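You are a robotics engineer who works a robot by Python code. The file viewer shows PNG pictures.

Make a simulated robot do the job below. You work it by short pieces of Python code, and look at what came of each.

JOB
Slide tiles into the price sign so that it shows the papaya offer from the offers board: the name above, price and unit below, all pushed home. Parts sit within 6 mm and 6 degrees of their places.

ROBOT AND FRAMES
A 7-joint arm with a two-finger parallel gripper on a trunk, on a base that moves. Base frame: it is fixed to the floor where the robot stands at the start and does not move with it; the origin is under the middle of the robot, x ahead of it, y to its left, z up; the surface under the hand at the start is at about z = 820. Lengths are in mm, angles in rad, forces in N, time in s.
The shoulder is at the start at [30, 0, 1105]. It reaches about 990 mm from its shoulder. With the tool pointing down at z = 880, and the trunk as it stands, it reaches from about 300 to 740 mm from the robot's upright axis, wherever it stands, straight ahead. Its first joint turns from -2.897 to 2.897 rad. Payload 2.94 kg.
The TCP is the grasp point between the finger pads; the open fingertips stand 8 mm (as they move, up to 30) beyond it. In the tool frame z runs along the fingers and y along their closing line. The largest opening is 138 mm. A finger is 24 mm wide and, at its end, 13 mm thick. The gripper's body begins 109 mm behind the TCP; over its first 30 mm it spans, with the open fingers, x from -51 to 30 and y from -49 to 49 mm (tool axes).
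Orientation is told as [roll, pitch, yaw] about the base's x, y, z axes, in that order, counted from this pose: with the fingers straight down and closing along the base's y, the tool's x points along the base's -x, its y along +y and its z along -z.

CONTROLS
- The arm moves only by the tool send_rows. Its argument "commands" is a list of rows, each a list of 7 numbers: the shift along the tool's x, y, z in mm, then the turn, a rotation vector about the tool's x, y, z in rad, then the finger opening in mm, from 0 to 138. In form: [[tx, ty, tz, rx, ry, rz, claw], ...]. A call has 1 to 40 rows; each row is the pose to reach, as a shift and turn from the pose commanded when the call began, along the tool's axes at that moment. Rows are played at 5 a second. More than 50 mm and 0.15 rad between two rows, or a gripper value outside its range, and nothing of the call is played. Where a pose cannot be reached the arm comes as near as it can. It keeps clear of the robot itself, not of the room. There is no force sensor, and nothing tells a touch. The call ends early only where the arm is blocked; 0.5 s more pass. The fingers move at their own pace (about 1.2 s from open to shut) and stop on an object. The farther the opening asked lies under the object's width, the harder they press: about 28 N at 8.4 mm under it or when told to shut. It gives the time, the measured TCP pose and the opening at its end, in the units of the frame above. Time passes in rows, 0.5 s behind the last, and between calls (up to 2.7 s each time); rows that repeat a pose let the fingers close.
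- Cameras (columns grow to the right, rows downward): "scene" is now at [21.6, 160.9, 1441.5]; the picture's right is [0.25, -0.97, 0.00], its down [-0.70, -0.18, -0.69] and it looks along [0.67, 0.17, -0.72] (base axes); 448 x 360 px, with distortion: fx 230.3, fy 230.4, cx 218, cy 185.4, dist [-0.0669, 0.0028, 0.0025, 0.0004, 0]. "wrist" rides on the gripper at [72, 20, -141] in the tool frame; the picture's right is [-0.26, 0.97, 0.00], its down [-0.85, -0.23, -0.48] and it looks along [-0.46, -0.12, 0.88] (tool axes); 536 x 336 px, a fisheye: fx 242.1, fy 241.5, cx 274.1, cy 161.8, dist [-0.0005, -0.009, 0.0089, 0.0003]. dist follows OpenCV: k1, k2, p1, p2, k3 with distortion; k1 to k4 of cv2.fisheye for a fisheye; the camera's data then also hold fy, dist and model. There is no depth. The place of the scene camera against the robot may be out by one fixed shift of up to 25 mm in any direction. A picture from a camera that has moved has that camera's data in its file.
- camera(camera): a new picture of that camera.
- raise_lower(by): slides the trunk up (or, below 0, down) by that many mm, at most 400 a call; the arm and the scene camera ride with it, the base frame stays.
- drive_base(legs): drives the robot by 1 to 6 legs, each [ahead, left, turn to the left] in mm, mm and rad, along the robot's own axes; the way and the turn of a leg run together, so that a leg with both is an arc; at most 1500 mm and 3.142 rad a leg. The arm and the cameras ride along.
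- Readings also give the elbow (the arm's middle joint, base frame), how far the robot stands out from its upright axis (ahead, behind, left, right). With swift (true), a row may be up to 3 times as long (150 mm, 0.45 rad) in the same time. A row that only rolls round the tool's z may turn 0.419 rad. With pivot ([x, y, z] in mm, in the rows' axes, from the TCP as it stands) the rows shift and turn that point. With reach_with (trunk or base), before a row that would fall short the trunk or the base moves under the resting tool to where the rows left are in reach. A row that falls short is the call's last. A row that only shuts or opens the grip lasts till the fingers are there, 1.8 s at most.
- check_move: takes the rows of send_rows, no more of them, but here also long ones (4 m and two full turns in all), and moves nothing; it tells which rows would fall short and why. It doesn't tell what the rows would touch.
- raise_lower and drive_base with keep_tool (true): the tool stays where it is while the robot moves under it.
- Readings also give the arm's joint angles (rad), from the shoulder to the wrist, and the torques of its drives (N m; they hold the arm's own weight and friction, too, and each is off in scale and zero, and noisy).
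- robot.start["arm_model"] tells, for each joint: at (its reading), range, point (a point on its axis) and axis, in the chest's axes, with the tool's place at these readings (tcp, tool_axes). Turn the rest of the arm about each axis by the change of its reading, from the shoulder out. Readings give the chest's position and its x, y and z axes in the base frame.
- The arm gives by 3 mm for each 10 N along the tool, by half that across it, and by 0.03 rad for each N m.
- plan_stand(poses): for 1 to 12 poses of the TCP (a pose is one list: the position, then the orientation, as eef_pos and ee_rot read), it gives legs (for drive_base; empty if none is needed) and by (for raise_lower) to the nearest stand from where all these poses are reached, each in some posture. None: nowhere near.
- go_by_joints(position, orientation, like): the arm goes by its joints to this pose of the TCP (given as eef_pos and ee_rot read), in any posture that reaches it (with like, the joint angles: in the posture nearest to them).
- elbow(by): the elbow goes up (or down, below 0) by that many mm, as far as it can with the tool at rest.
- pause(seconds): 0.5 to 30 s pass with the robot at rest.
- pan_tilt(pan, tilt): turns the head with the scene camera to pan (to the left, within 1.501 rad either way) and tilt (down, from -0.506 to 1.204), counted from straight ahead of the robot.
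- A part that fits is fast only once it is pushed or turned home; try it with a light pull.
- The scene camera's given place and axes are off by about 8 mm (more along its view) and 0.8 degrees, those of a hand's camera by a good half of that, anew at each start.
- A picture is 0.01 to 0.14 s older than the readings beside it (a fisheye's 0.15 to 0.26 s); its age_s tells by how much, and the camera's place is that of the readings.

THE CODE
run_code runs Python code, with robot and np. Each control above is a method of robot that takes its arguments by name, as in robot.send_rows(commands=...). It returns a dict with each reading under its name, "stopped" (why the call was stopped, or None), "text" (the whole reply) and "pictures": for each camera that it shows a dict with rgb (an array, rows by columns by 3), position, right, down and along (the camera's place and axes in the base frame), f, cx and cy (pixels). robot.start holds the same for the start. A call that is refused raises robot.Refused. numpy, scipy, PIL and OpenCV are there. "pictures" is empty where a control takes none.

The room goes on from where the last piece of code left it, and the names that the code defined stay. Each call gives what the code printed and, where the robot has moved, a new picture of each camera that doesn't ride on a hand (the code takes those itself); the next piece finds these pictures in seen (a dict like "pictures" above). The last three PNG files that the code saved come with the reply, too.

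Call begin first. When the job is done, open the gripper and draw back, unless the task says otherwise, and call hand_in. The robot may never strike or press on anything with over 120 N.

Request:
begin()

```text
The code runs in /workdir/runs/start0.
time_s: 0.0
eef_pos: [352.8, -17.7, 1203.3]
ee_rot: [0.0, -0.001, 0.001]
finger_gap: 137.9
joint angles: [-0.169, -0.175, -0.187, 1.813, -0.033, 1.501, -0.014]
joint torques: [-0.43, -5.39, 0.65, -5.5, -0.04, 0.07, -0.01]
elbow: [0.1, -13.3, 1466.4]
trunk travel left (down, up): [-325.0, 129.0]
robot x, y, heading: [5.3, 1.2, 0.001]
stands out: [404.0, 283.0, 283.0, 283.0]
chest position: [0.3, 0.0, 1106.6]
chest axes: [[1.0, 0.0, 0.0], [0.0, 1.0, 0.0], [0.0, 0.0, 1.0]]
head pan, tilt: [0.25, 0.806]
at 0 s; pictures: scene
```

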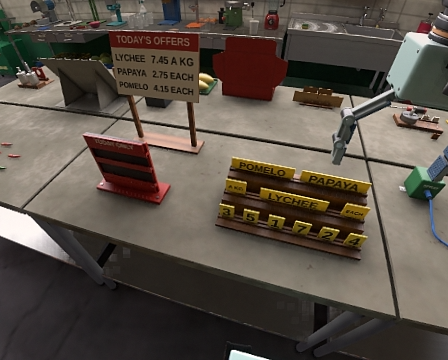

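```python
import numpy as np, cv2
from PIL import Image
print(robot.start.keys())
for k,v in robot.start.items():
    if k!='pictures': print(k, v)
p=robot.start['pictures']
for k,v in p.items():
    print(k,{a:b for a,b in v.items() if a!='rgb'})
def save(name,rgb,s=3,box=None):
    if box is not None:
        rgb=rgb[box[1]:box[3],box[0]:box[2]]
    Image.fromarray(cv2.resize(rgb,None,fx=s,fy=s,interpolation=cv2.INTER_CUBIC)).save(name)
save('a.png',p['scene']['rgb'],3)
r=robot.camera(camera='wrist')
print({a:b for a,b in r['pictures']['wrist'].items() if a!='rgb'})
save('b.png',r['pictures']['wrist']['rgb'],2)
```

```text
dict_keys(['stopped', 'text', 'time_s', 'eef_pos', 'ee_rot', 'finger_gap', 'joint angles', 'joint torques', 'elbow', 'trunk travel left (down, up)', 'robot x, y, heading', 'stands out', 'chest position', 'chest axes', 'head pan, tilt', 'pictures', 'arm_model'])
stopped None
text time_s: 0.0
eef_pos: [352.8, -17.7, 1203.3]
ee_rot: [0.0, -0.001, 0.001]
finger_gap: 137.9
joint angles: [-0.169, -0.175, -0.187, 1.813, -0.033, 1.501, -0.014]
joint torques: [-0.43, -5.39, 0.65, -5.5, -0.04, 0.07, -0.01]
elbow: [0.1, -13.3, 1466.4]
trunk travel left (down, up): [-325.0, 129.0]
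robot x, y, heading: [5.3, 1.2, 0.001]
stands out: [404.0, 283.0, 283.0, 283.0]
chest position: [0.3, 0.0, 1106.6]
chest axes: [[1.0, 0.0, 0.0], [0.0, 1.0, 0.0], [0.0, 0.0, 1.0]]
head pan, tilt: [0.25, 0.806]
time_s 0.0
eef_pos [352.8, -17.7, 1203.3]
ee_rot [0.0, -0.001, 0.001]
finger_gap 137.9
joint angles [-0.169, -0.175, -0.187, 1.813, -0.033, 1.501, -0.014]
joint torques [-0.43, -5.39, 0.65, -5.5, -0.04, 0.07, -0.01]
elbow [0.1, -13.3, 1466.4]
trunk travel left (down, up) [-325.0, 129.0]
robot x, y, heading [5.3, 1.2, 0.001]
stands out [404.0, 283.0, 283.0, 283.0]
chest position [0.3, 0.0, 1106.6]
chest axes [[1.0, 0.0, 0.0], [0.0, 1.0, 0.0], [0.0, 0.0, 1.0]]
head pan, tilt [0.25, 0.806]
arm_model {'at': [-0.1686, -0.17523, -0.18727, 1.81252, -0.03264, 1.50116, -0.01379], 'range': [[-2.86234, 2.86234], [-1.46608, 2.05949], [-2.56563, 2.56563], [0.03491, 2.56563], [-2.86234, 2.86234], [-2.00713, 2.00713], [-3.00197, 3.00197]], 'point': [[30.0, 0.0, -140.0], [30.0, 0.0, 0.0], [11.5, -3.2, 106.3], [1.8, -11.3, 360.3], [115.9, -13.9, 386.7], [353.3, -17.2, 370.1], [353.3, -17.2, 300.1]], 'axis': [[0.0, 0.0, -1.0], [-0.1679, 0.9858, 0.0], [-0.1718, -0.0293, 0.9847], [0.0159, 0.9993, 0.0325], [0.9975, -0.0136, -0.0695], [0.0136, 0.9999, 0.0], [0.0001, 0.0, -1.0]], 'slides': [False, False, False, False, False, False, False], 'tcp': [353.3, -17.2, 98.1], 'tool_axes': [[-1.0, -0.0001, -0.0001], [-0.0001, 1.0, 0.0], [0.0001, 0.0, -1.0]]}
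scene {'position': array([  21.6,  160.9, 1441.5]), 'right': array([ 0.2471, -0.969 ,  0.    ]), 'down': array([-0.6998, -0.1784, -0.6917]), 'along': array([ 0.6703,  0.1709, -0.7221]), 'f': 230.3, 'cx': 218.0, 'cy': 185.4, 'fy': 230.4, 'dist': array([-0.0669,  0.0028,  0.0025,  0.0004,  0.    ]), 'model': 'radial', 'age_s': 0.044}
wrist {'position': array([ 280.4,    2.9, 1344.9]), 'right': array([ 2.624e-01,  9.650e-01, -6.000e-04]), 'down': array([ 0.8486, -0.2304,  0.4762]), 'along': array([ 0.4593, -0.1255, -0.8794]), 'f': 242.1, 'cx': 274.1, 'cy': 161.8, 'fy': 241.5, 'dist': array([-0.0005, -0.009 ,  0.0089,  0.0003]), 'model': 'fisheye', 'age_s': 0.218}
{'position': array([ 280.4,    2.9, 1344.9]), 'right': array([ 2.624e-01,  9.650e-01, -6.000e-04]), 'down': array([ 0.8486, -0.2304,  0.4762]), 'along': array([ 0.4593, -0.1255, -0.8794]), 'f': 242.1, 'cx': 274.1, 'cy': 161.8, 'fy': 241.5, 'dist': array([-0.0005, -0.009 ,  0.0089,  0.0003]), 'model': 'fisheye', 'age_s': 0.218}
at 0 s; pictures: a.png, b.png
```

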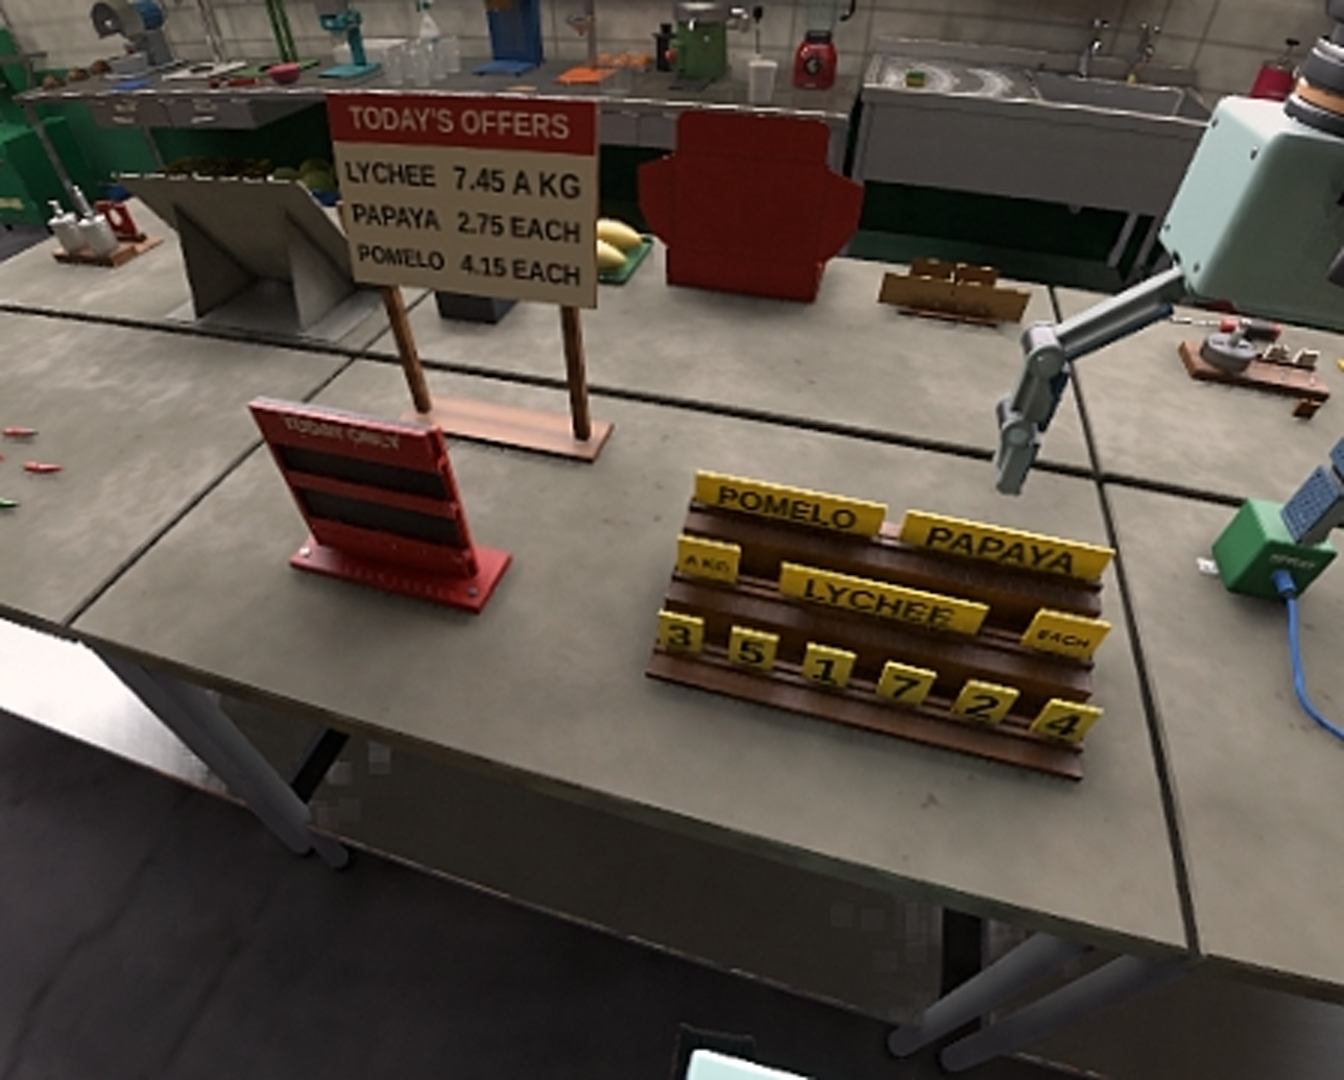

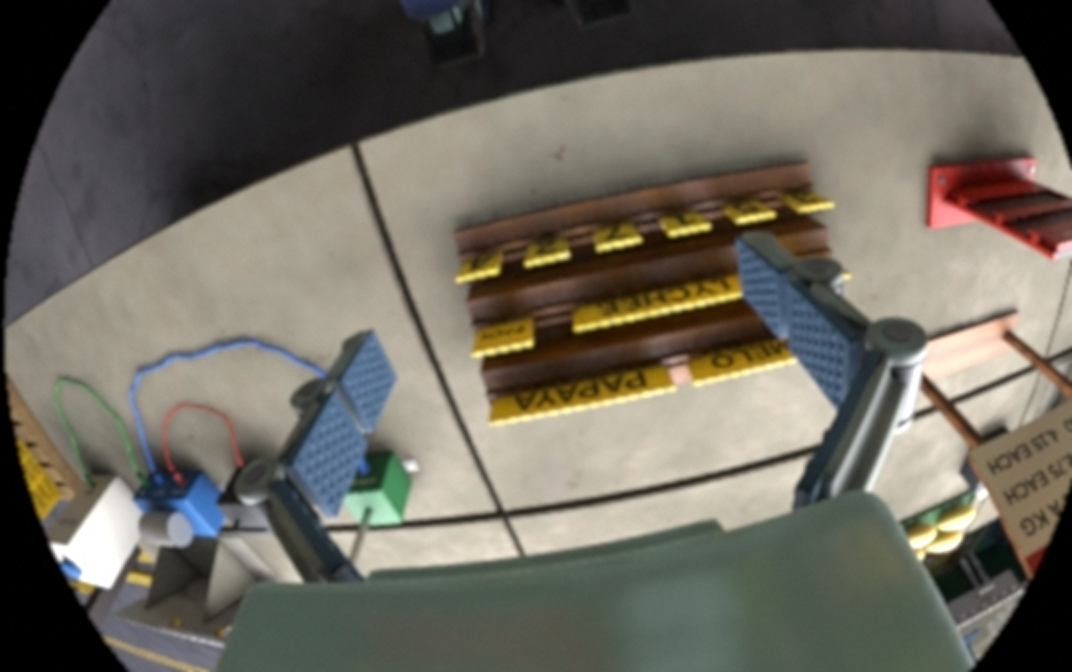

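```python
from scipy.spatial.transform import Rotation as Rot
R0=np.diag([-1.,1,-1])
def Rof(rpy): return Rot.from_euler('xyz',rpy).as_matrix()@R0
def rpyof(R): return Rot.from_matrix(R@R0.T).as_euler('xyz')
def Kof(c): return np.array([[c['f'],0,c['cx']],[0,c.get('fy',c['f']),c['cy']],[0,0,1.]])
def CR(c):
    M=np.array([c['right'],c['down'],c['along']],float).T
    u,s,vt=np.linalg.svd(M); return u@vt
def ray(c,uv):
    pts=np.array(uv,float).reshape(-1,1,2)
    if c['model']=='fisheye':
        x=(pts[:,0,0]-c['cx'])/c['f']; y=(pts[:,0,1]-c['cy'])/c['fy']
        td=np.hypot(x,y); t=td.copy(); k=c['dist']
        for i in range(20):
            t=td/(1+k[0]*t**2+k[1]*t**4+k[2]*t**6+k[3]*t**8)
        s=np.sin(t)/np.maximum(td,1e-9)
        d=np.c_[x*s,y*s,np.cos(t)]
    else:
        n=cv2.undistortPointsIter(pts,Kof(c),np.array(c['dist']),None,None,(3,100,1e-9)).reshape(-1,2)
        d=np.c_[n,np.ones(len(n))]; d/=np.linalg.norm(d,axis=1)[:,None]
    d=d@CR(c).T
    return d[0] if np.ndim(uv)==1 else d
def proj(c,P):
    P=np.array(P,float); one=P.ndim==1
    q=(P.reshape(-1,3)-c['position'])@CR(c)
    if c['model']=='fisheye':
        r=np.hypot(q[:,0],q[:,1]); t=np.arctan2(r,q[:,2]); k=c['dist']
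        td=t*(1+k[0]*t**2+k[1]*t**4+k[2]*t**6+k[3]*t**8)
        uv=np.c_[c['cx']+c['f']*td*q[:,0]/np.maximum(r,1e-9),c['cy']+c['fy']*td*q[:,1]/np.maximum(r,1e-9)]
    else:
        uv=cv2.projectPoints(q,np.zeros(3),np.zeros(3),Kof(c),np.array(c['dist']))[0].reshape(-1,2)
    return uv[0] if one else uv
def onz(c,uv,z):
    d=ray(c,uv); return c['position']+d*(z-c['position'][2])/d[2]
def onplane(c,uv,p0,n):
    d=ray(c,uv); n=np.array(n,float); return c['position']+d*((np.array(p0)-c['position'])@n)/(d@n)
def tri(obs):
    A=np.zeros((3,3));b=np.zeros(3)
    for c,uv in obs:
        d=ray(c,uv);M=np.eye(3)-np.outer(d,d);A+=M;b+=M@c['position']
    P=np.linalg.solve(A,b)
    return P,[np.round(proj(c,P)-np.array(uv),1) for c,uv in obs]
np.set_printoptions(precision=2,suppress=True,linewidth=160)
S0=p['scene'];W0=r['pictures']['wrist']
for n,uv in dict(signFL=(291,566),signFR=(480,612),signBR=(511,556),rackFL=(645,676),rackFR=(1081,779),boardFR=(594,461),edge1=(70,634),edge2=(1193,955)).items():
    print(n,onz(S0,np.array(uv)/3-1/3,820))
print(tri([(S0,(1081/3,777/3)),(W0,(457/2,232/2))]))
print(tri([(S0,(645/3,675/3)),(W0,(808/2,163/2))]))
print(tri([(S0,(1113/3,550/3)),(W0,(491/2,422/2))]))
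print(tri([(S0,(480/3,604/3)),(W0,(931/2,167/2))]))
print(tri([(S0,(437/3,428/3)),(W0,(1055/2,256/2))]))
save('a.png',S0['rgb'],8,(70,120,190,215))
save('b.png',S0['rgb'],7,(205,145,385,270))
save('c.png',S0['rgb'],8,(100,20,210,110))
```

```text
signFL [471.54 747.41 820.  ]
signFR [462.9  483.46 820.  ]
signBR [556.07 483.21 820.  ]
rackFL [425.29 274.89 820.  ]
rackFR [ 411.73 -169.1   820.  ]
boardFR [762.84 440.67 820.  ]
edge1 [307.47 949.04 820.  ]
edge2 [ 264.26 -242.92  820.  ]
(array([ 397.08, -141.6 ,  854.78]), [array([-4. , -2.7]), array([-5.2, -1.4])])
(array([421.75, 273.97, 829.4 ]), [array([-0.4, -0.7]), array([-0.9, -0.6])])
(array([ 524.98, -122.39, 1021.67]), [array([-2.4, -1.9]), array([-4. , -1.8])])
(array([453.95, 472.44, 840.67]), [array([0.4, 1.1]), array([1.2, 0.9])])
(array([ 504.33,  502.71, 1041.7 ]), [array([0.3, 1.2]), array([1.1, 1.2])])
at 0 s; pictures: a.png, b.png, c.png
```

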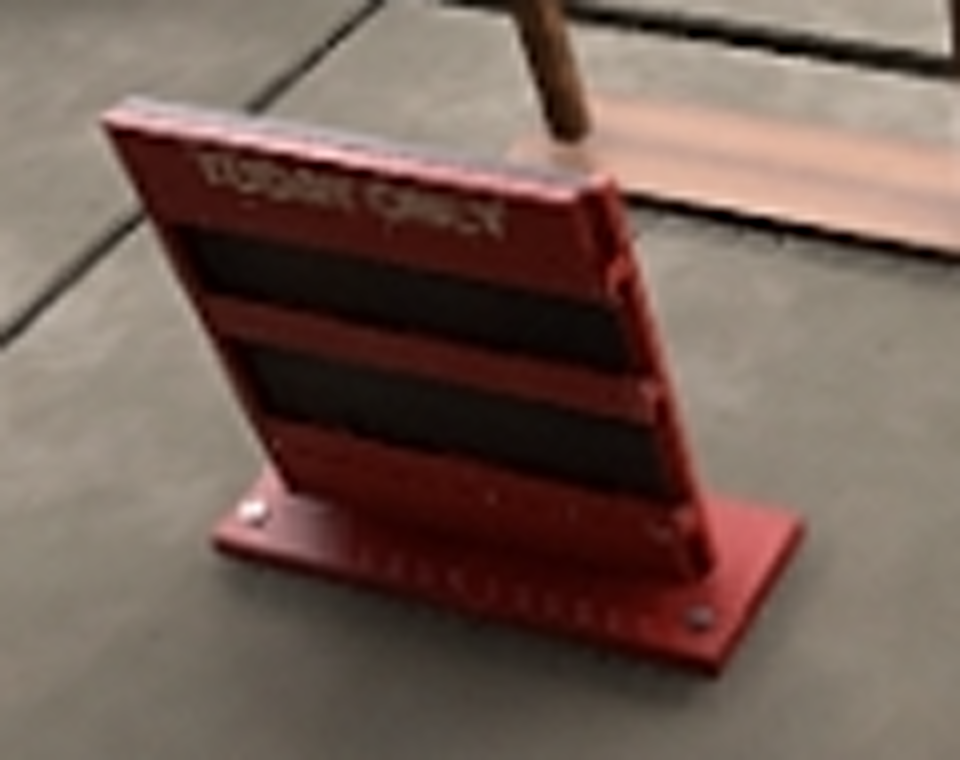

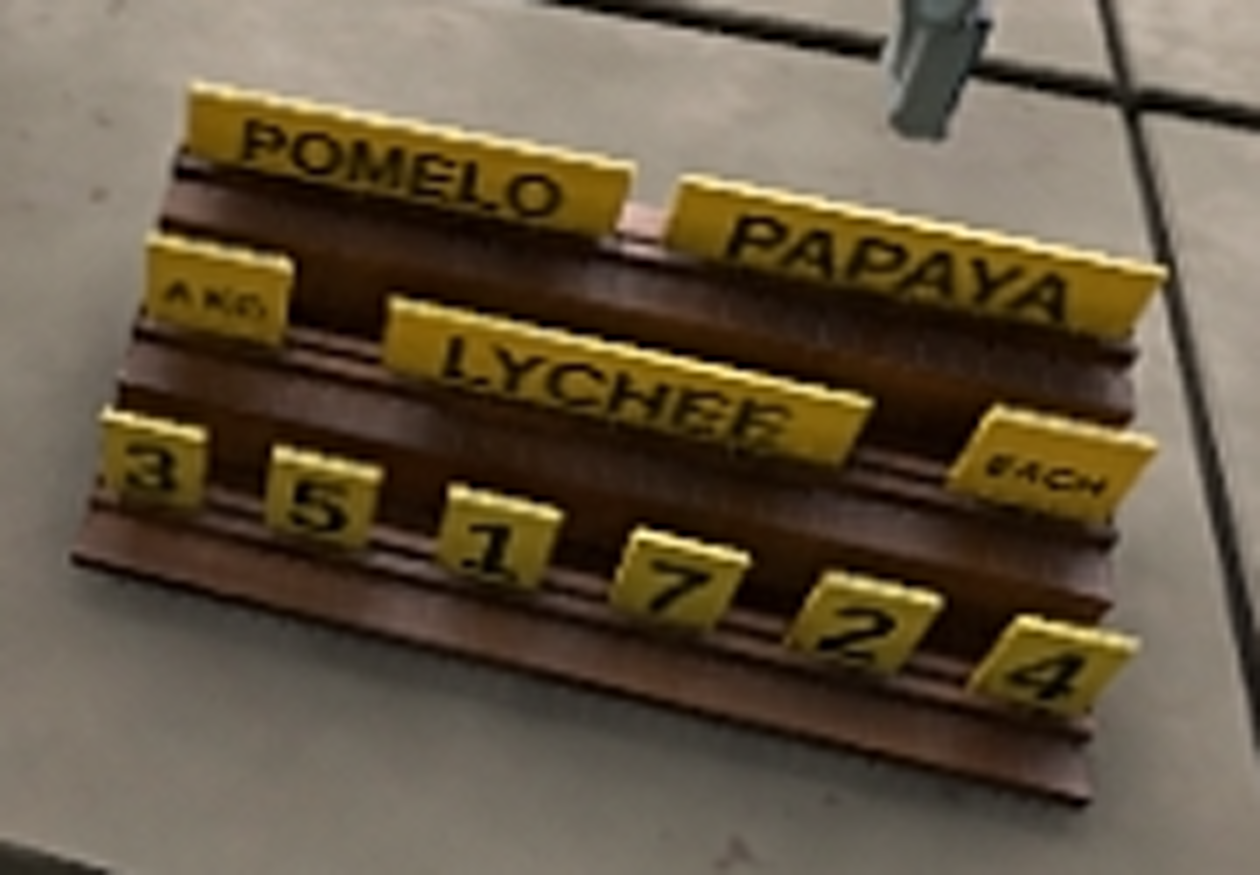

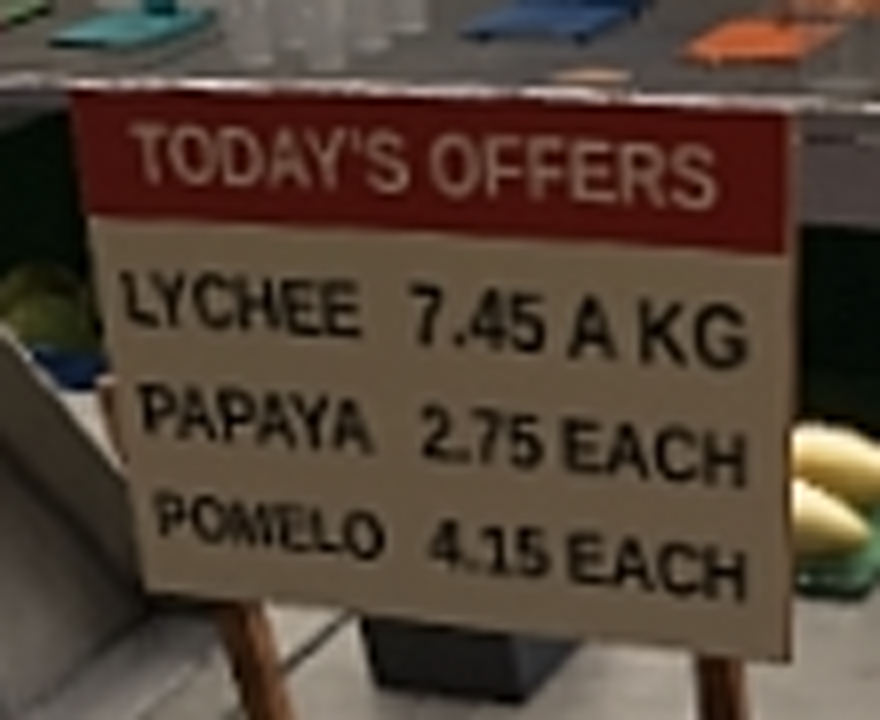

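```python
import time,datetime
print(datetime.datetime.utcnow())
class St: pass
st=St(); st.r=r; st.grip=138.
st.p=np.array(r['eef_pos'],float); st.R=Rof(r['ee_rot'])
def meas(r=None):
    r=r or st.r
    return np.array(r['eef_pos'],float),Rof(r['ee_rot'])
def resync():
    st.p,st.R=meas()
def mkrows(wps,step=30,rstep=0.12):
    rows=[];p,R,g=st.p,st.R,st.grip
    for (P,Q,G) in wps:
        P=p if P is None else np.array(P,float); Q=R if Q is None else Q; G=g if G is None else G
        rv=Rot.from_matrix(R.T@Q).as_rotvec()
        n=max(1,int(np.ceil(np.linalg.norm(P-p)/step)),int(np.ceil(np.linalg.norm(rv)/rstep)))
        for i in range(1,n+1):
            pi=p+(P-p)*i/n; Ri=R@Rot.from_rotvec(rv*i/n).as_matrix()
            rows.append((pi,Ri,G))
        p,R,g=P,Q,G
    return rows
def rel(rows):
    return [list(map(float,np.r_[st.R.T@(pi-st.p),Rot.from_matrix(st.R.T@Ri).as_rotvec(),G])) for pi,Ri,G in rows]
def check(wps,step=100,rstep=0.3):
    rows=mkrows(wps,step,rstep)
    o=robot.check_move(commands=rel(rows)[:40]); print(o['text']); return o
def path(wps,step=30,rstep=0.12,hold=0,quiet=False):
    rows=mkrows(wps,step,rstep); rows+= [rows[-1]]*hold
    while rows:
        ch,rows=rows[:40],rows[40:]
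        o=robot.send_rows(commands=rel(ch)); st.r=o
        st.p,st.R,st.grip=ch[-1]
        if o['stopped']:
            print('STOPPED',o['text']); resync(); return o
    mp,mR=meas()
    if not quiet: print('t',o['time_s'],'pos',mp,'err',mp-st.p,'rerr',Rot.from_matrix(mR@st.R.T).as_rotvec()*57.3,'gap',o['finger_gap'])
    return o
def go(P=None,Q=None,G=None,**k): return path([(P,Q,G)],**k)
shots={}
def shot(name,cam='wrist'):
    o=robot.camera(camera=cam); st.r=o if 'eef_pos' in o else st.r
    c=dict(o['pictures'][cam]); c['tp'],c['tR']=meas(); c['gap']=st.r['finger_gap']; shots[name]=c; return c
def Rtilt(a,yaw=0):
    a=np.radians(a)
    M=np.array([[0,np.cos(a),np.sin(a)],[1,0,0],[0,np.sin(a),-np.cos(a)]]).T
    return Rot.from_euler('z',yaw,degrees=True).as_matrix()@M
print(r['text'])
Q=Rof([0,-0.35,0.3])
check([((400,300,1200),Q,None),((400,560,1100),Q,None)])
```

```text
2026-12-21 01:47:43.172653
Traceback (most recent call last):
  File "code3", line 6, in <module>
    st.p=np.array(r['eef_pos'],float); st.R=Rof(r['ee_rot'])
                  ~^^^^^^^^^^^
KeyError: 'eef_pos'
at 0 s; pictures: none, as the robot has not moved
```

```python
print(r.keys(), r['text'])
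st.r=robot.start
st.p=np.array(st.r['eef_pos'],float); st.R=Rof(st.r['ee_rot'])
def meas(r=None):
    r=r or st.r
    return np.array(r['eef_pos'],float),Rof(r['ee_rot'])
def resync():
    st.p,st.R=meas()
def mkrows(wps,step=30,rstep=0.12):
    rows=[];p,R,g=st.p,st.R,st.grip
    for (P,Q,G) in wps:
        P=p if P is None else np.array(P,float); Q=R if Q is None else Q; G=g if G is None else G
        rv=Rot.from_matrix(R.T@Q).as_rotvec()
        n=max(1,int(np.ceil(np.linalg.norm(P-p)/step)),int(np.ceil(np.linalg.norm(rv)/rstep)))
        for i in range(1,n+1):
            pi=p+(P-p)*i/n; Ri=R@Rot.from_rotvec(rv*i/n).as_matrix()
            rows.append((pi,Ri,G))
        p,R,g=P,Q,G
    return rows
def rel(rows):
    return [list(map(float,np.r_[st.R.T@(pi-st.p),Rot.from_matrix(st.R.T@Ri).as_rotvec(),G])) for pi,Ri,G in rows]
def check(wps,step=100,rstep=0.3):
    rows=mkrows(wps,step,rstep)
    o=robot.check_move(commands=rel(rows)[:40]); print(o['text']); return o
def path(wps,step=30,rstep=0.12,hold=0,quiet=False):
    rows=mkrows(wps,step,rstep); rows+= [rows[-1]]*hold
    while rows:
        ch,rows=rows[:40],rows[40:]
        o=robot.send_rows(commands=rel(ch)); st.r=o
        st.p,st.R,st.grip=ch[-1]
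        if o['stopped']:
            print('STOPPED',o['text']); resync(); raise RuntimeError('stopped')
    mp,mR=meas()
    if not quiet: print('t',o['time_s'],'pos',mp,'err',mp-st.p,'rerr',Rot.from_matrix(mR@st.R.T).as_rotvec()*57.3,'gap',o['finger_gap'])
    return o
def go(P=None,Q=None,G=None,**k): return path([(P,Q,G)],**k)
shots={}
def shot(name,cam='wrist'):
    o=robot.camera(camera=cam)
    c=dict(o['pictures'][cam]); c['tp'],c['tR']=meas(); c['gap']=st.r['finger_gap']; shots[name]=c; return c
def Rtilt(a,yaw=0):
    a=np.radians(a)
    M=np.array([[0,np.cos(a),np.sin(a)],[1,0,0],[0,np.sin(a),-np.cos(a)]]).T
    return Rot.from_euler('z',yaw,degrees=True).as_matrix()@M
Q=Rof([0,-0.35,0.3])
o=check([((400,300,1200),Q,None),((400,560,1100),Q,None)])
```

```text
dict_keys(['stopped', 'text', 'taken', 'pictures']) taken
every row is in reach
at 0 s; pictures: scene
```

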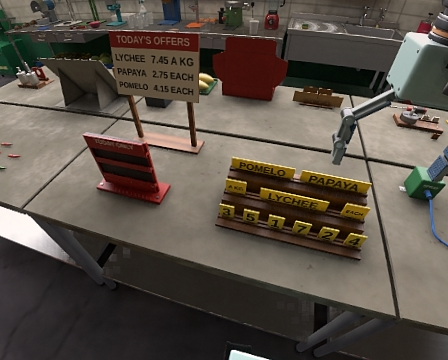

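```python
Q=Rof([0,-0.5,0.3])
path([((400,300,1200),Q,None),((410,540,1060),Q,None)])
c=shot('s1'); print(c['position'],c['along'])
def up(c): return np.ascontiguousarray(c['rgb'][::-1,::-1])
save('a.png',c['rgb'],2.5)
```

```text
t 6.2 pos [ 400.9  368.7 1159.9] err [  -9.1 -171.3   99.9] rerr [ 0.18 -0.07 -0.2 ] gap 137.9
[ 270.9  348.9 1249.2] [ 0.83  0.12 -0.55]
at 6 s; pictures: scene, a.png
```

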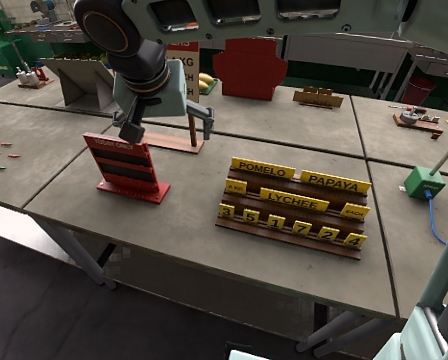

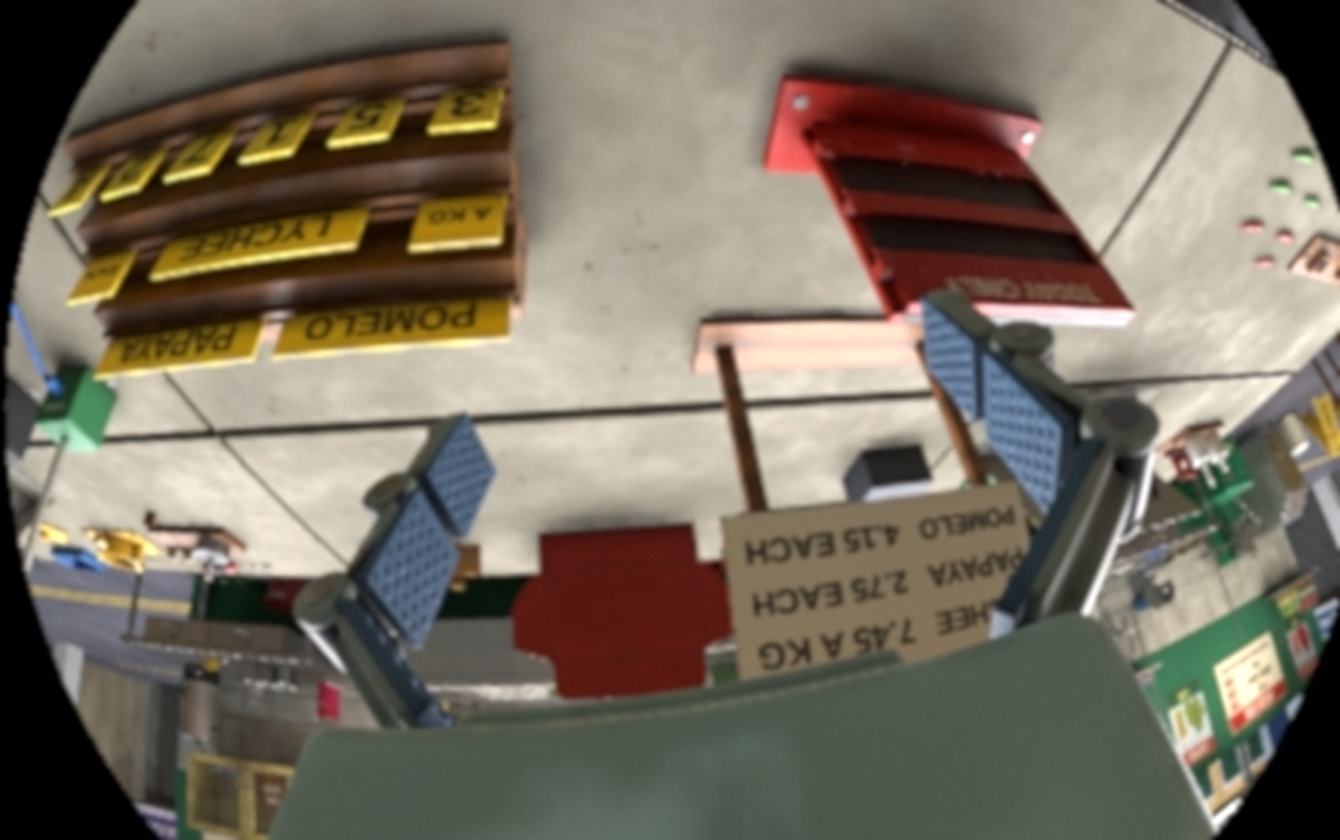

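```python
print(st.r['text']); print(st.r.keys())
```

```text
time_s: 6.2
eef_pos: [400.9, 368.7, 1159.9]
ee_rot: [0.003, -0.502, 0.295]
finger_gap: 137.9
joint angles: [-2.868, -0.494, -1.55, 1.756, -0.977, 1.216, 1.23]
joint torques: [-0.36, 7.05, 5.68, -5.18, -1.14, -0.45, 0.03]
elbow: [200.5, -13.7, 1422.4]
out of reach, approached as far as the arm can: row 14 (row 14: joint 1 at its end (1 is at the shoulder); short by 5.0 mm and 0.0 rad)
joints allow a turn about the tool's z of: [1.745, -4.189]
trunk travel left (down, up): [-325.0, 129.0]
robot x, y, heading: [5.3, 1.2, 0.001]
stands out: [440.0, 283.0, 452.0, 283.0]
chest position: [-0.1, -0.1, 1106.3]
chest axes: [[1.0, 0.0, 0.0005], [0.0, 1.0, 0.0001], [-0.0005, -0.0001, 1.0]]
head pan, tilt: [0.25, 0.806]
dict_keys(['stopped', 'text', 'time_s', 'eef_pos', 'ee_rot', 'finger_gap', 'joint angles', 'joint torques', 'elbow', 'out of reach, approached as far as the arm can', "joints allow a turn about the tool's z of", 'trunk travel left (down, up)', 'robot x, y, heading', 'stands out', 'chest position', 'chest axes', 'head pan, tilt', 'pictures'])
at 6 s; pictures: none, as the robot has not moved
```

```python
from scipy.optimize import least_squares
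AM=robot.start['arm_model']; q_at=np.array(AM['at']); QR=np.array(AM['range'])
print(AM['tool_axes'])
def fk(q,chest=None,pts=False):
    chest=np.array(st.r['chest position']) if chest is None else chest
    R=np.eye(3);t=np.zeros(3);P=[]
    for i in range(7):
        a=np.array(AM['axis'][i]);a=a/np.linalg.norm(a);pt=np.array(AM['point'][i])
        P.append(R@pt+t+chest)
        Ri=Rot.from_rotvec(a*(q[i]-q_at[i])).as_matrix()
        t=R@(pt-Ri@pt)+t;R=R@Ri
    o=(R@np.array(AM['tcp'])+t+chest,R@np.array(AM['tool_axes']).T)
    return o+(np.array(P),) if pts else o
print(fk(st.r['joint angles']),meas())
def ik(P,Q,q0,w=1.0,chest=None):
    q0=np.clip(np.array(q0,float),QR[:,0]+.06,QR[:,1]-.06)
    def f(q):
        p,R=fk(q,chest); return np.r_[p-P,300*Rot.from_matrix(R@Q.T).as_rotvec(),w*(q-q0)]
    s=least_squares(f,q0,bounds=(QR[:,0]+.05,QR[:,1]-.05)); return s.x,np.linalg.norm(s.fun[:6])
def path(wps,step=30,rstep=0.12,hold=0,quiet=False):
    rows=mkrows(wps,step,rstep); rows+= [rows[-1]]*hold
    while rows:
        ch,rows=rows[:40],rows[40:]
        o=robot.send_rows(commands=rel(ch)); st.r=o
        st.p,st.R,st.grip=ch[-1]
        if o['stopped'] or any('out of reach' in k for k in o):
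            print('STOPPED',o['text']); resync(); raise RuntimeError('stopped')
    mp,mR=meas()
    if not quiet: print('t',o['time_s'],'pos',mp,'err',mp-st.p,'rerr',Rot.from_matrix(mR@st.R.T).as_rotvec()*57.3,'gap',o['finger_gap'],'q',np.array(o['joint angles']))
    return o
def gj(P,Q,like):
    o=robot.go_by_joints(position=list(map(float,P)),orientation=list(map(float,rpyof(Q))),like=list(map(float,like))); st.r=o
    st.p,st.R=np.array(P,float),Q
    mp,mR=meas()
    print('t',o['time_s'],o['stopped'],'pos',mp,'err',mp-st.p,'rerr',Rot.from_matrix(mR@st.R.T).as_rotvec()*57.3,'q',np.array(o['joint angles']))
    if o['stopped']: print(o['text']); resync(); raise RuntimeError('stopped')
    return o
resync()
for a in (0,30,45,60,80):
  for P in [(440,-60,900),(440,160,900),(525,-110,1010),(500,480,900),(500,300,980)]:
    q,e=ik(np.array(P),Rtilt(a),[0,0.7,0,1.5,0,0.9,1.5]); q2,e2=ik(np.array(P),Rtilt(a)@np.diag([-1,-1,1]),[0,0.7,0,1.5,0,0.9,-1.5])
    print(a,P,q,round(e,1),q2,round(e2,1))
```

```text
[[-1.0, -0.0001, -0.0001], [-0.0001, 1.0, 0.0], [0.0001, 0.0, -1.0]]
(array([ 402.41,  368.34, 1161.54]), array([[-0.84, -0.29,  0.46],
       [-0.26,  0.96,  0.14],
       [-0.48,  0.  , -0.88]])) (array([ 400.9,  368.7, 1159.9]), array([[-0.84, -0.29,  0.46],
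       [-0.25,  0.96,  0.14],
       [-0.48,  0.  , -0.88]]))
0 (440, -60, 900) [ 0.11  0.4  -0.04  2.08  0.02  0.67  1.41] 0.0 [ 0.14  0.4  -0.    2.08  0.    0.67 -1.72] 0.0
0 (440, 160, 900) [-0.35  0.45  0.02  1.99 -0.02  0.71  1.96] 0.0 [-0.32  0.45  0.06  1.99 -0.04  0.71 -1.16] 0.0
0 (525, -110, 1010) [ 0.17  0.44 -0.06  1.63  0.03  1.08  1.33] 0.0 [ 0.2   0.44 -0.03  1.63  0.01  1.08 -1.8 ] 0.0
0 (500, 480, 900) [-0.8   1.05 -0.    0.85  0.    1.24  2.37] 0.0 [-0.79  1.06  0.02  0.85 -0.02  1.24 -0.77] 0.0
0 (500, 300, 980) [-0.54  0.6   0.05  1.45 -0.03  1.09  2.16] 0.0 [-0.52  0.6   0.08  1.45 -0.05  1.09 -0.97] 0.0
30 (440, -60, 900) [0.59 0.56 0.17 1.95 0.48 0.93 0.79] 0.0 [ 0.62  0.56  0.21  1.95  0.46  0.92 -2.33] 0.0
30 (440, 160, 900) [0.29 0.5  0.41 2.1  0.59 0.62 1.14] 0.0 [ 0.34  0.51  0.47  2.1   0.55  0.6  -1.96] 0.0
30 (525, -110, 1010) [0.54 0.6  0.12 1.48 0.42 1.32 0.98] 0.0 [ 0.56  0.6   0.15  1.48  0.4   1.32 -2.15] 0.0
30 (500, 480, 900) [-0.44  0.84  0.3   1.42  0.35  0.62  1.92] 0.0 [-0.42  0.85  0.33  1.42  0.31  0.62 -1.19] 0.0
30 (500, 300, 980) [-0.08  0.52  0.34  1.74  0.47  0.77  1.61] 0.0 [-0.05  0.53  0.37  1.74  0.45  0.76 -1.52] 0.0
45 (440, -60, 900) [0.75 0.71 0.25 1.85 0.57 1.11 0.66] 0.0 [ 0.78  0.71  0.29  1.85  0.54  1.1  -2.46] 0.0
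45 (440, 160, 900) [0.58 0.66 0.59 2.1  0.74 0.67 0.86] 0.0 [ 0.69  0.72  0.73  2.1   0.59  0.62 -2.16] 0.0
45 (525, -110, 1010) [0.69 0.73 0.22 1.4  0.53 1.47 0.9 ] 0.0 [ 0.71  0.73  0.25  1.4   0.51  1.46 -2.23] 0.0
45 (500, 480, 900) [-0.12  0.94  0.64  1.57  0.49  0.41  1.59] 0.0 [-0.1   0.95  0.68  1.57  0.42  0.4  -1.5 ] 0.0
45 (500, 300, 980) [0.2  0.6  0.55 1.83 0.74 0.72 1.25] 0.0 [ 0.24  0.62  0.61  1.83  0.69  0.7  -1.85] 0.0
60 (440, -60, 900) [0.87 0.89 0.33 1.74 0.59 1.28 0.6 ] 0.0 [ 0.91  0.9   0.37  1.74  0.57  1.27 -2.52] 0.0
60 (440, 160, 900) [0.83 0.93 0.77 2.06 0.67 0.71 0.76] 0.0 [ 0.92  1.01  0.9   2.06  0.49  0.65 -2.23] 0.0
60 (525, -110, 1010) [0.8  0.89 0.33 1.31 0.61 1.6  0.87] 0.0 [ 0.82  0.89  0.36  1.31  0.59  1.59 -2.26] 0.0
60 (500, 480, 900) [0.19 1.23 1.01 1.64 0.36 0.27 1.4 ] 0.0 [ 0.2   1.25  1.03  1.64  0.28  0.27 -1.67] 0.0
60 (500, 300, 980) [0.49 0.82 0.83 1.88 0.82 0.67 1.01] 0.0 [ 0.58  0.91  0.97  1.88  0.62  0.59 -1.98] 0.0
80 (440, -60, 900) [0.98 1.15 0.42 1.58 0.61 1.5  0.58] 0.0 [ 1.01  1.16  0.46  1.58  0.58  1.48 -2.54] 0.0
80 (440, 160, 900) [0.91 1.22 0.77 1.96 0.7  0.91 0.59] 0.0 [ 0.98  1.28  0.86  1.96  0.57  0.85 -2.45] 0.0
80 (525, -110, 1010) [0.9  1.11 0.46 1.2  0.69 1.75 0.88] 0.0 [ 0.92  1.12  0.49  1.2   0.67  1.74 -2.25] 0.0
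80 (500, 480, 900) [0.37 1.68 1.26 1.62 0.27 0.3  1.1 ] 0.0 [ 0.37  1.7   1.28  1.62  0.18  0.3  -1.97] 0.0
80 (500, 300, 980) [0.74 1.29 1.11 1.87 0.63 0.62 0.92] 0.0 [ 0.77  1.35  1.17  1.87  0.49  0.58 -2.12] 0.0
at 6 s; pictures: none, as the robot has not moved
```

```python
def jpath(q1,n=8):
    q0=np.array(st.r['joint angles'])
    for s in np.linspace(0,1,n):
        p_,R_,P_=fk(q0+(q1-q0)*s,pts=True); print(round(s,2),'tcp',p_,'z',R_[:,2],'elbow',P_[3],'wrist',P_[5])
Q=Rof([0,-0.4,0.4])
q,e=ik(np.array([400,480,1170]),Q,[-0.9,0.3,0,1.5,0,1.0,-0.3]);print(q,e)
jpath(q)
q2,e=ik(np.array([410,540,1040]),Q,q);print(q2,e)
```

```text
[-1.15  0.38 -0.19  1.31 -0.16  1.12  0.63] 0.006033861368578646
0.0 tcp [ 402.41  368.34 1161.54] z [ 0.46  0.14 -0.88] elbow [ 202.8   -13.13 1423.59] wrist [ 277.24  329.78 1399.93]
0.14 tcp [ 401.74  355.54 1237.91] z [ 0.52  0.2  -0.83] elbow [ 153.1   -32.11 1444.73] wrist [ 260.12  302.35 1463.96]
0.29 tcp [ 388.23  355.54 1291.6 ] z [ 0.57  0.22 -0.79] elbow [ 104.54  -28.38 1458.96] wrist [ 232.19  295.9  1506.25]
0.43 tcp [ 371.76  371.32 1317.19] z [ 0.6   0.22 -0.77] elbow [  65.91   -4.66 1466.05] wrist [ 207.22  311.86 1525.46]
0.57 tcp [ 361.79  399.42 1313.04] z [ 0.6   0.2  -0.77] elbow [  44.16   33.18 1466.06] wrist [ 197.27  344.69 1522.62]
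0.71 tcp [ 363.75  431.96 1281.89] z [ 0.57  0.18 -0.81] elbow [  43.38   77.12 1459.28] wrist [ 209.65  384.22 1500.89]
0.86 tcp [ 377.68  460.58 1230.75] z [ 0.48  0.15 -0.86] elbow [  64.25  118.33 1446.2 ] wrist [ 245.86  418.91 1464.99]
1.0 tcp [ 400.  480. 1170.] z [ 0.36  0.15 -0.92] elbow [ 104.09  148.44 1427.5 ] wrist [ 302.46  438.76 1420.54]
[-1.17  0.61 -0.18  1.32 -0.17  0.89  0.72] 0.0013532673720335945
at 6 s; pictures: none, as the robot has not moved
```

```python
Q=Rtilt(45,-25)
q,e=ik(np.array([430,380,1130]),Q,[0.1,0.5,0.6,1.7,0.7,0.8,1.3]);print(q,e)
jpath(q)
```

```text
[0.01 0.08 0.61 2.02 0.78 0.49 2.  ] 0.007938475260338182
0.0 tcp [ 402.41  368.34 1161.54] z [ 0.46  0.14 -0.88] elbow [ 202.8   -13.13 1423.59] wrist [ 277.24  329.78 1399.93]
0.14 tcp [ 376.3   347.09 1206.83] z [ 0.39  0.27 -0.88] elbow [ 154.26  -59.79 1440.53] wrist [ 269.42  272.47 1445.56]
0.29 tcp [ 346.7   344.93 1233.92] z [ 0.36  0.37 -0.86] elbow [  99.05  -74.27 1453.37] wrist [ 249.21  243.47 1466.7 ]
0.43 tcp [ 326.22  358.7  1235.6 ] z [ 0.33  0.44 -0.84] elbow [  53.92  -60.49 1461.99] wrist [ 236.67  239.99 1463.35]
0.57 tcp [ 324.29  379.   1214.93] z [ 0.29  0.48 -0.83] elbow [  30.53  -29.99 1466.64] wrist [ 244.12  248.08 1439.47]
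0.71 tcp [ 343.32  394.55 1182.33] z [ 0.26  0.53 -0.81] elbow [  32.43    2.03 1467.86] wrist [ 271.82  251.12 1402.1 ]
0.86 tcp [ 380.3   396.71 1150.52] z [ 0.26  0.58 -0.77] elbow [  54.73   21.36 1466.38] wrist [ 310.65  237.88 1360.07]
1.0 tcp [ 430.  380. 1130.] z [ 0.3   0.64 -0.71] elbow [  86.01   18.92 1462.99] wrist [ 348.72  205.67 1322.32]
at 6 s; pictures: none, as the robot has not moved
```

```python
gj([430,380,1130],Q,q)
go([440,420,1020],Rtilt(55,-35))
c=shot('s2'); print(c['position'],c['along'])
save('a.png',up(c),2.5)
```

```text
t 12.2 None pos [ 429.5  380.6 1131.1] err [-0.5  0.6  1.1] rerr [-0.04  0.24 -0.13] q [-0.03  0.07  0.57  2.01  0.78  0.5   2.  ]
t 13.9 pos [ 440.9  420.3 1019.1] err [ 0.9  0.3 -0.9] rerr [-0.04  0.03  0.1 ] gap 137.9 q [-0.46  0.3   0.27  2.22  2.67  0.34  0.24]
[ 413.6  347.7 1159.4] [ 0.16  0.44 -0.88]
at 14 s; pictures: scene, a.png
```

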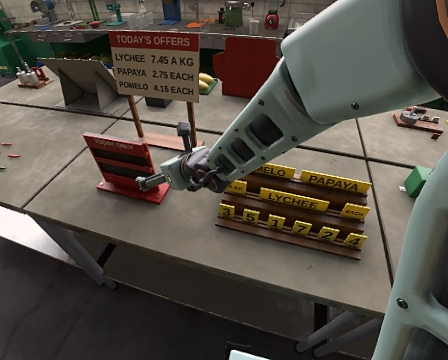

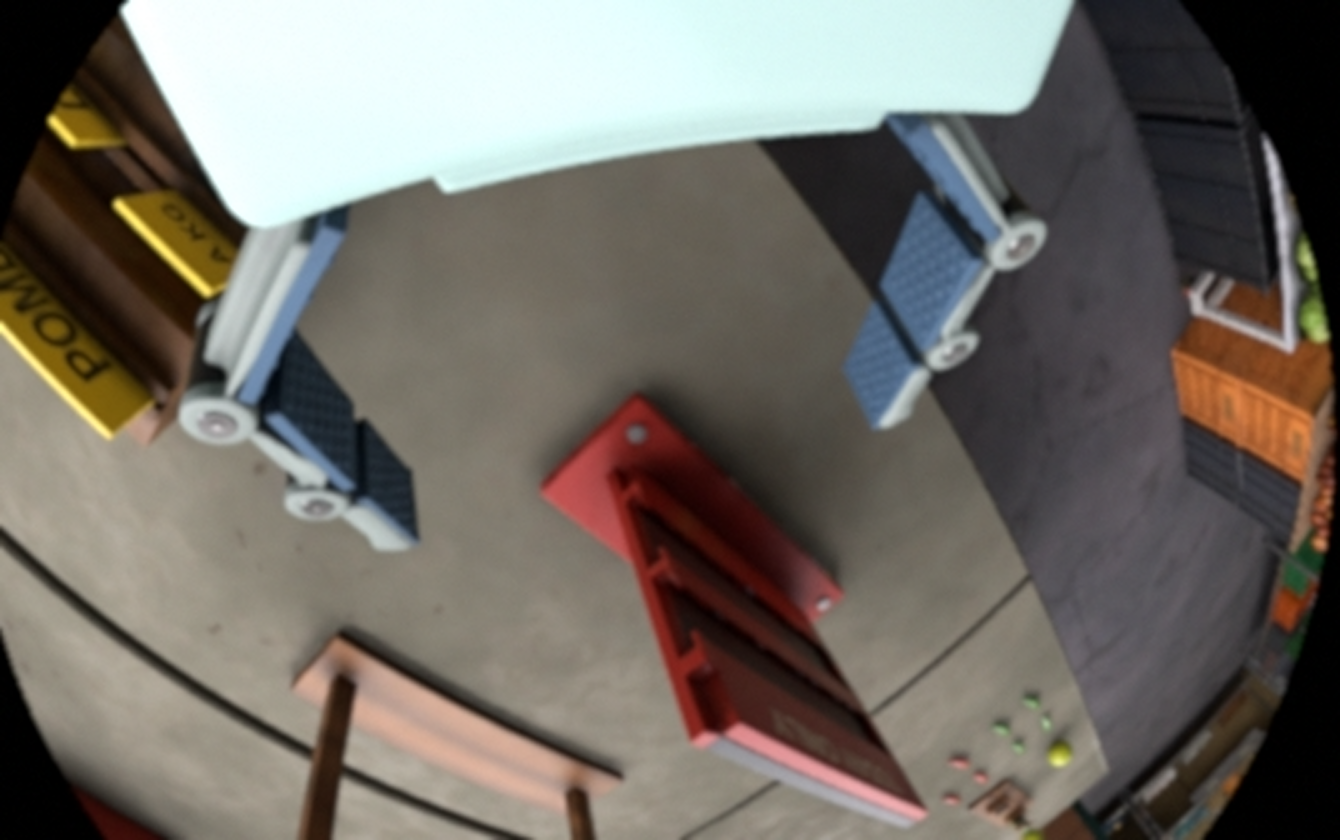

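```python
def virt(c,target,fov=50,size=(1000,800),upv=(0,0,1)):
    a=np.array(target,float)-c['position'];a/=np.linalg.norm(a)
    rt=np.cross(a,upv);rt/=np.linalg.norm(rt);dn=np.cross(a,rt)
    f=size[0]/2/np.tan(np.radians(fov/2))
    v=dict(position=c['position'],right=rt,down=dn,along=a,f=f,fy=f,cx=size[0]/2,cy=size[1]/2,dist=np.zeros(5),model='radial')
    u,w=np.meshgrid(np.arange(size[0]),np.arange(size[1]))
    D=a+((u.ravel()-v['cx'])/f)[:,None]*rt+((w.ravel()-v['cy'])/f)[:,None]*dn
    if c['model']=='fisheye': uv=proj(c,c['position']+D*100)
    else:
        q_=D@CR(c);x=q_[:,0]/q_[:,2];y=q_[:,1]/q_[:,2];k=c['dist'];r2=x*x+y*y;rad=1+k[0]*r2+k[1]*r2**2
        uv=np.c_[c['cx']+c['f']*(x*rad+2*k[2]*x*y+k[3]*(r2+2*x*x)),c['cy']+c['fy']*(y*rad+k[2]*(r2+2*y*y)+2*k[3]*x*y)]
    m=uv.reshape(size[1],size[0],2).astype(np.float32)
    v['rgb']=cv2.remap(c['rgb'],m[...,0],m[...,1],cv2.INTER_CUBIC); v['src']=c
    return v
def gam(im,g=0.7): return (255*(im/255.)**g).astype(np.uint8)
def show(fn,im,g=0.75): Image.fromarray(gam(im,g)).save(fn)
go([420,470,960],Rtilt(60,-55))
c=shot('s3'); print(c['position'],c['along'])
V={}
V['s3']=virt(c,(505,560,930),70); show('a.png',V['s3']['rgb'])
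V['s2']=virt(shots['s2'],(505,500,950),45); show('b.png',V['s2']['rgb'])
```

```text
STOPPED time_s: 16.0
eef_pos: [424.0, 465.2, 969.6]
ee_rot: [0.005, 1.032, -2.472]
finger_gap: 137.9
joint angles: [-1.885, 0.836, -1.087, 2.203, 2.868, 0.522, 0.998]
joint torques: [-0.92, -10.5, -8.4, -2.71, 0.91, 1.32, -0.06]
elbow: [-28.9, 273.6, 1333.2]
out of reach, approached as far as the arm can: row 3 (row 3: the arm would meet the robot's body; short by 12.0 mm and 0.052 rad)
joints allow a turn about the tool's z of: [1.92, 0.0]
trunk travel left (down, up): [-325.0, 129.0]
robot x, y, heading: [5.3, 1.2, 0.001]
stands out: [484.0, 283.0, 536.0, 283.0]
chest position: [0.1, -0.9, 1104.6]
chest axes: [[1.0, 0.0, 0.0], [0.0, 1.0, 0.0], [0.0, 0.0, 1.0]]
head pan, tilt: [0.25, 0.806]
Traceback (most recent call last):
  File "code11", line 18, in <module>
    go([420,470,960],Rtilt(60,-55))
    ~~^^^^^^^^^^^^^^^^^^^^^^^^^^^^^
  File "code4", line 37, in go
    def go(P=None,Q=None,G=None,**k): return path([(P,Q,G)],**k)
                                             ~~~~^^^^^^^^^^^^^^^
  File "code7", line 28, in path
    print('STOPPED',o['text']); resync(); raise RuntimeError('stopped')
                                          ^^^^^^^^^^^^^^^^^^^^^^^^^^^^^
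RuntimeError: stopped
at 16 s; pictures: scene
```

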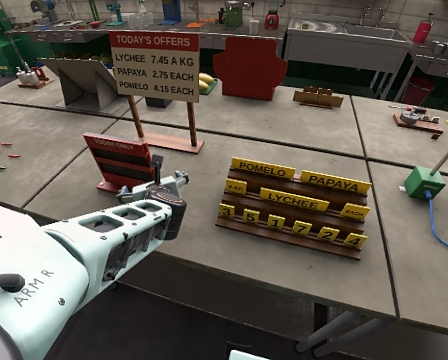

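```python
c=shot('s3'); print(c['position'],c['along'])
V={}
V['s3']=virt(c,(505,560,930),70); show('a.png',V['s3']['rgb'])
V['s2']=virt(shots['s2'],(505,500,950),45); show('b.png',V['s2']['rgb'])
```

```text
[ 368.6  395.8 1105.8] [ 0.33  0.42 -0.85]
at 16 s; pictures: a.png, b.png
```

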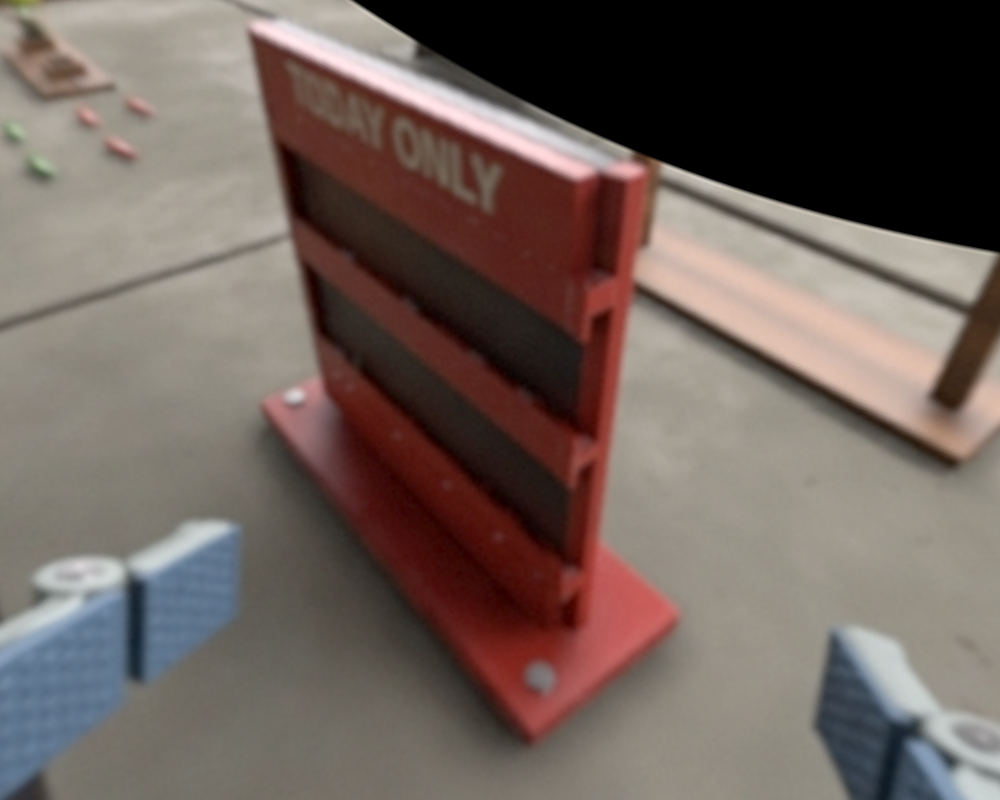

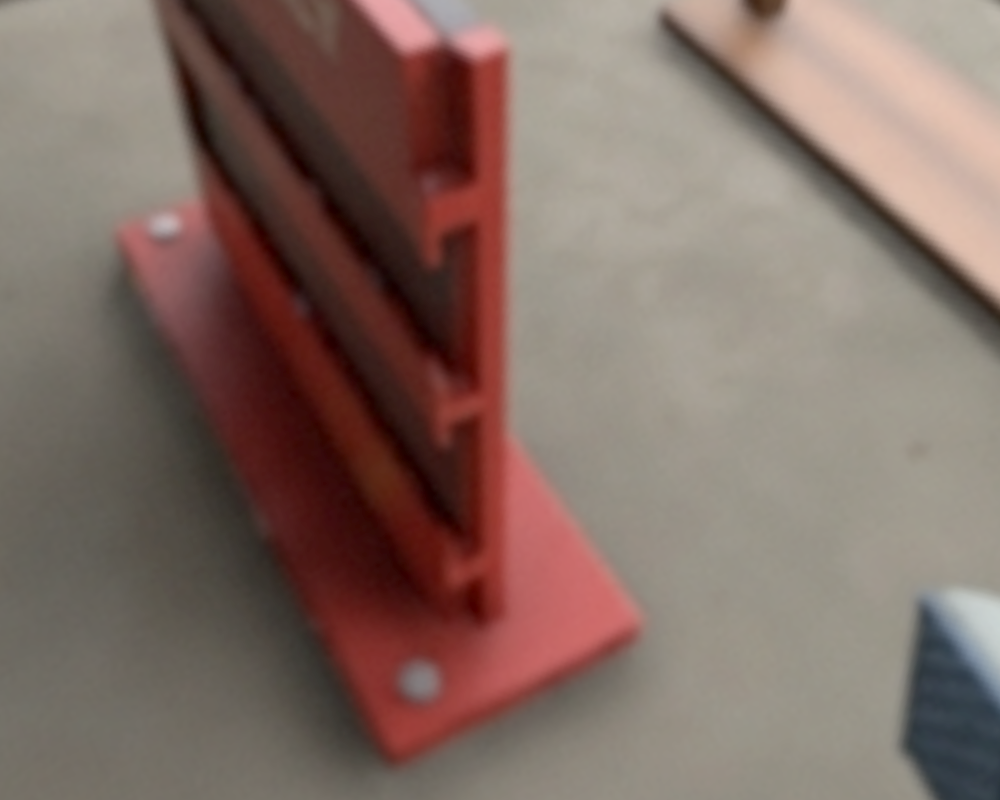

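```python
go([420,420,1060],Rtilt(50,-45))
go([420,380,1150],Rtilt(40,-35))
Q=Rtilt(30,0)
q,e=ik(np.array([480,150,1180]),Q,[0.3,0.5,0.3,1.7,0.5,0.9,1.3]);print(q,e)
jpath(q)
```

```text
STOPPED time_s: 17.3
eef_pos: [420.9, 429.3, 1036.1]
ee_rot: [0.0, 0.918, -2.39]
finger_gap: 137.9
joint angles: [-1.871, 0.464, -1.155, 2.218, 2.316, 0.34, 1.141]
joint torques: [-0.3, -7.53, -4.66, -4.64, 0.64, 1.01, -0.02]
elbow: [10.7, 174.6, 1418.6]
out of reach, approached as far as the arm can: row 4 (row 4: the arm would meet the robot's body; short by 25.0 mm and 0.052 rad)
joints allow a turn about the tool's z of: [0.0, 0.0]
trunk travel left (down, up): [-325.0, 129.0]
robot x, y, heading: [5.3, 1.2, 0.001]
stands out: [486.0, 283.0, 497.0, 283.0]
chest position: [0.1, -1.1, 1104.3]
chest axes: [[1.0, 0.0, -0.0001], [0.0, 1.0, 0.0002], [0.0001, -0.0002, 1.0]]
head pan, tilt: [0.25, 0.806]
Traceback (most recent call last):
  File "code13", line 2, in <module>
    go([420,420,1060],Rtilt(50,-45))
    ~~^^^^^^^^^^^^^^^^^^^^^^^^^^^^^^
  File "code4", line 37, in go
    def go(P=None,Q=None,G=None,**k): return path([(P,Q,G)],**k)
                                             ~~~~^^^^^^^^^^^^^^^
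  File "code7", line 28, in path
    print('STOPPED',o['text']); resync(); raise RuntimeError('stopped')
                                          ^^^^^^^^^^^^^^^^^^^^^^^^^^^^^
RuntimeError: stopped
at 17 s; pictures: scene
```

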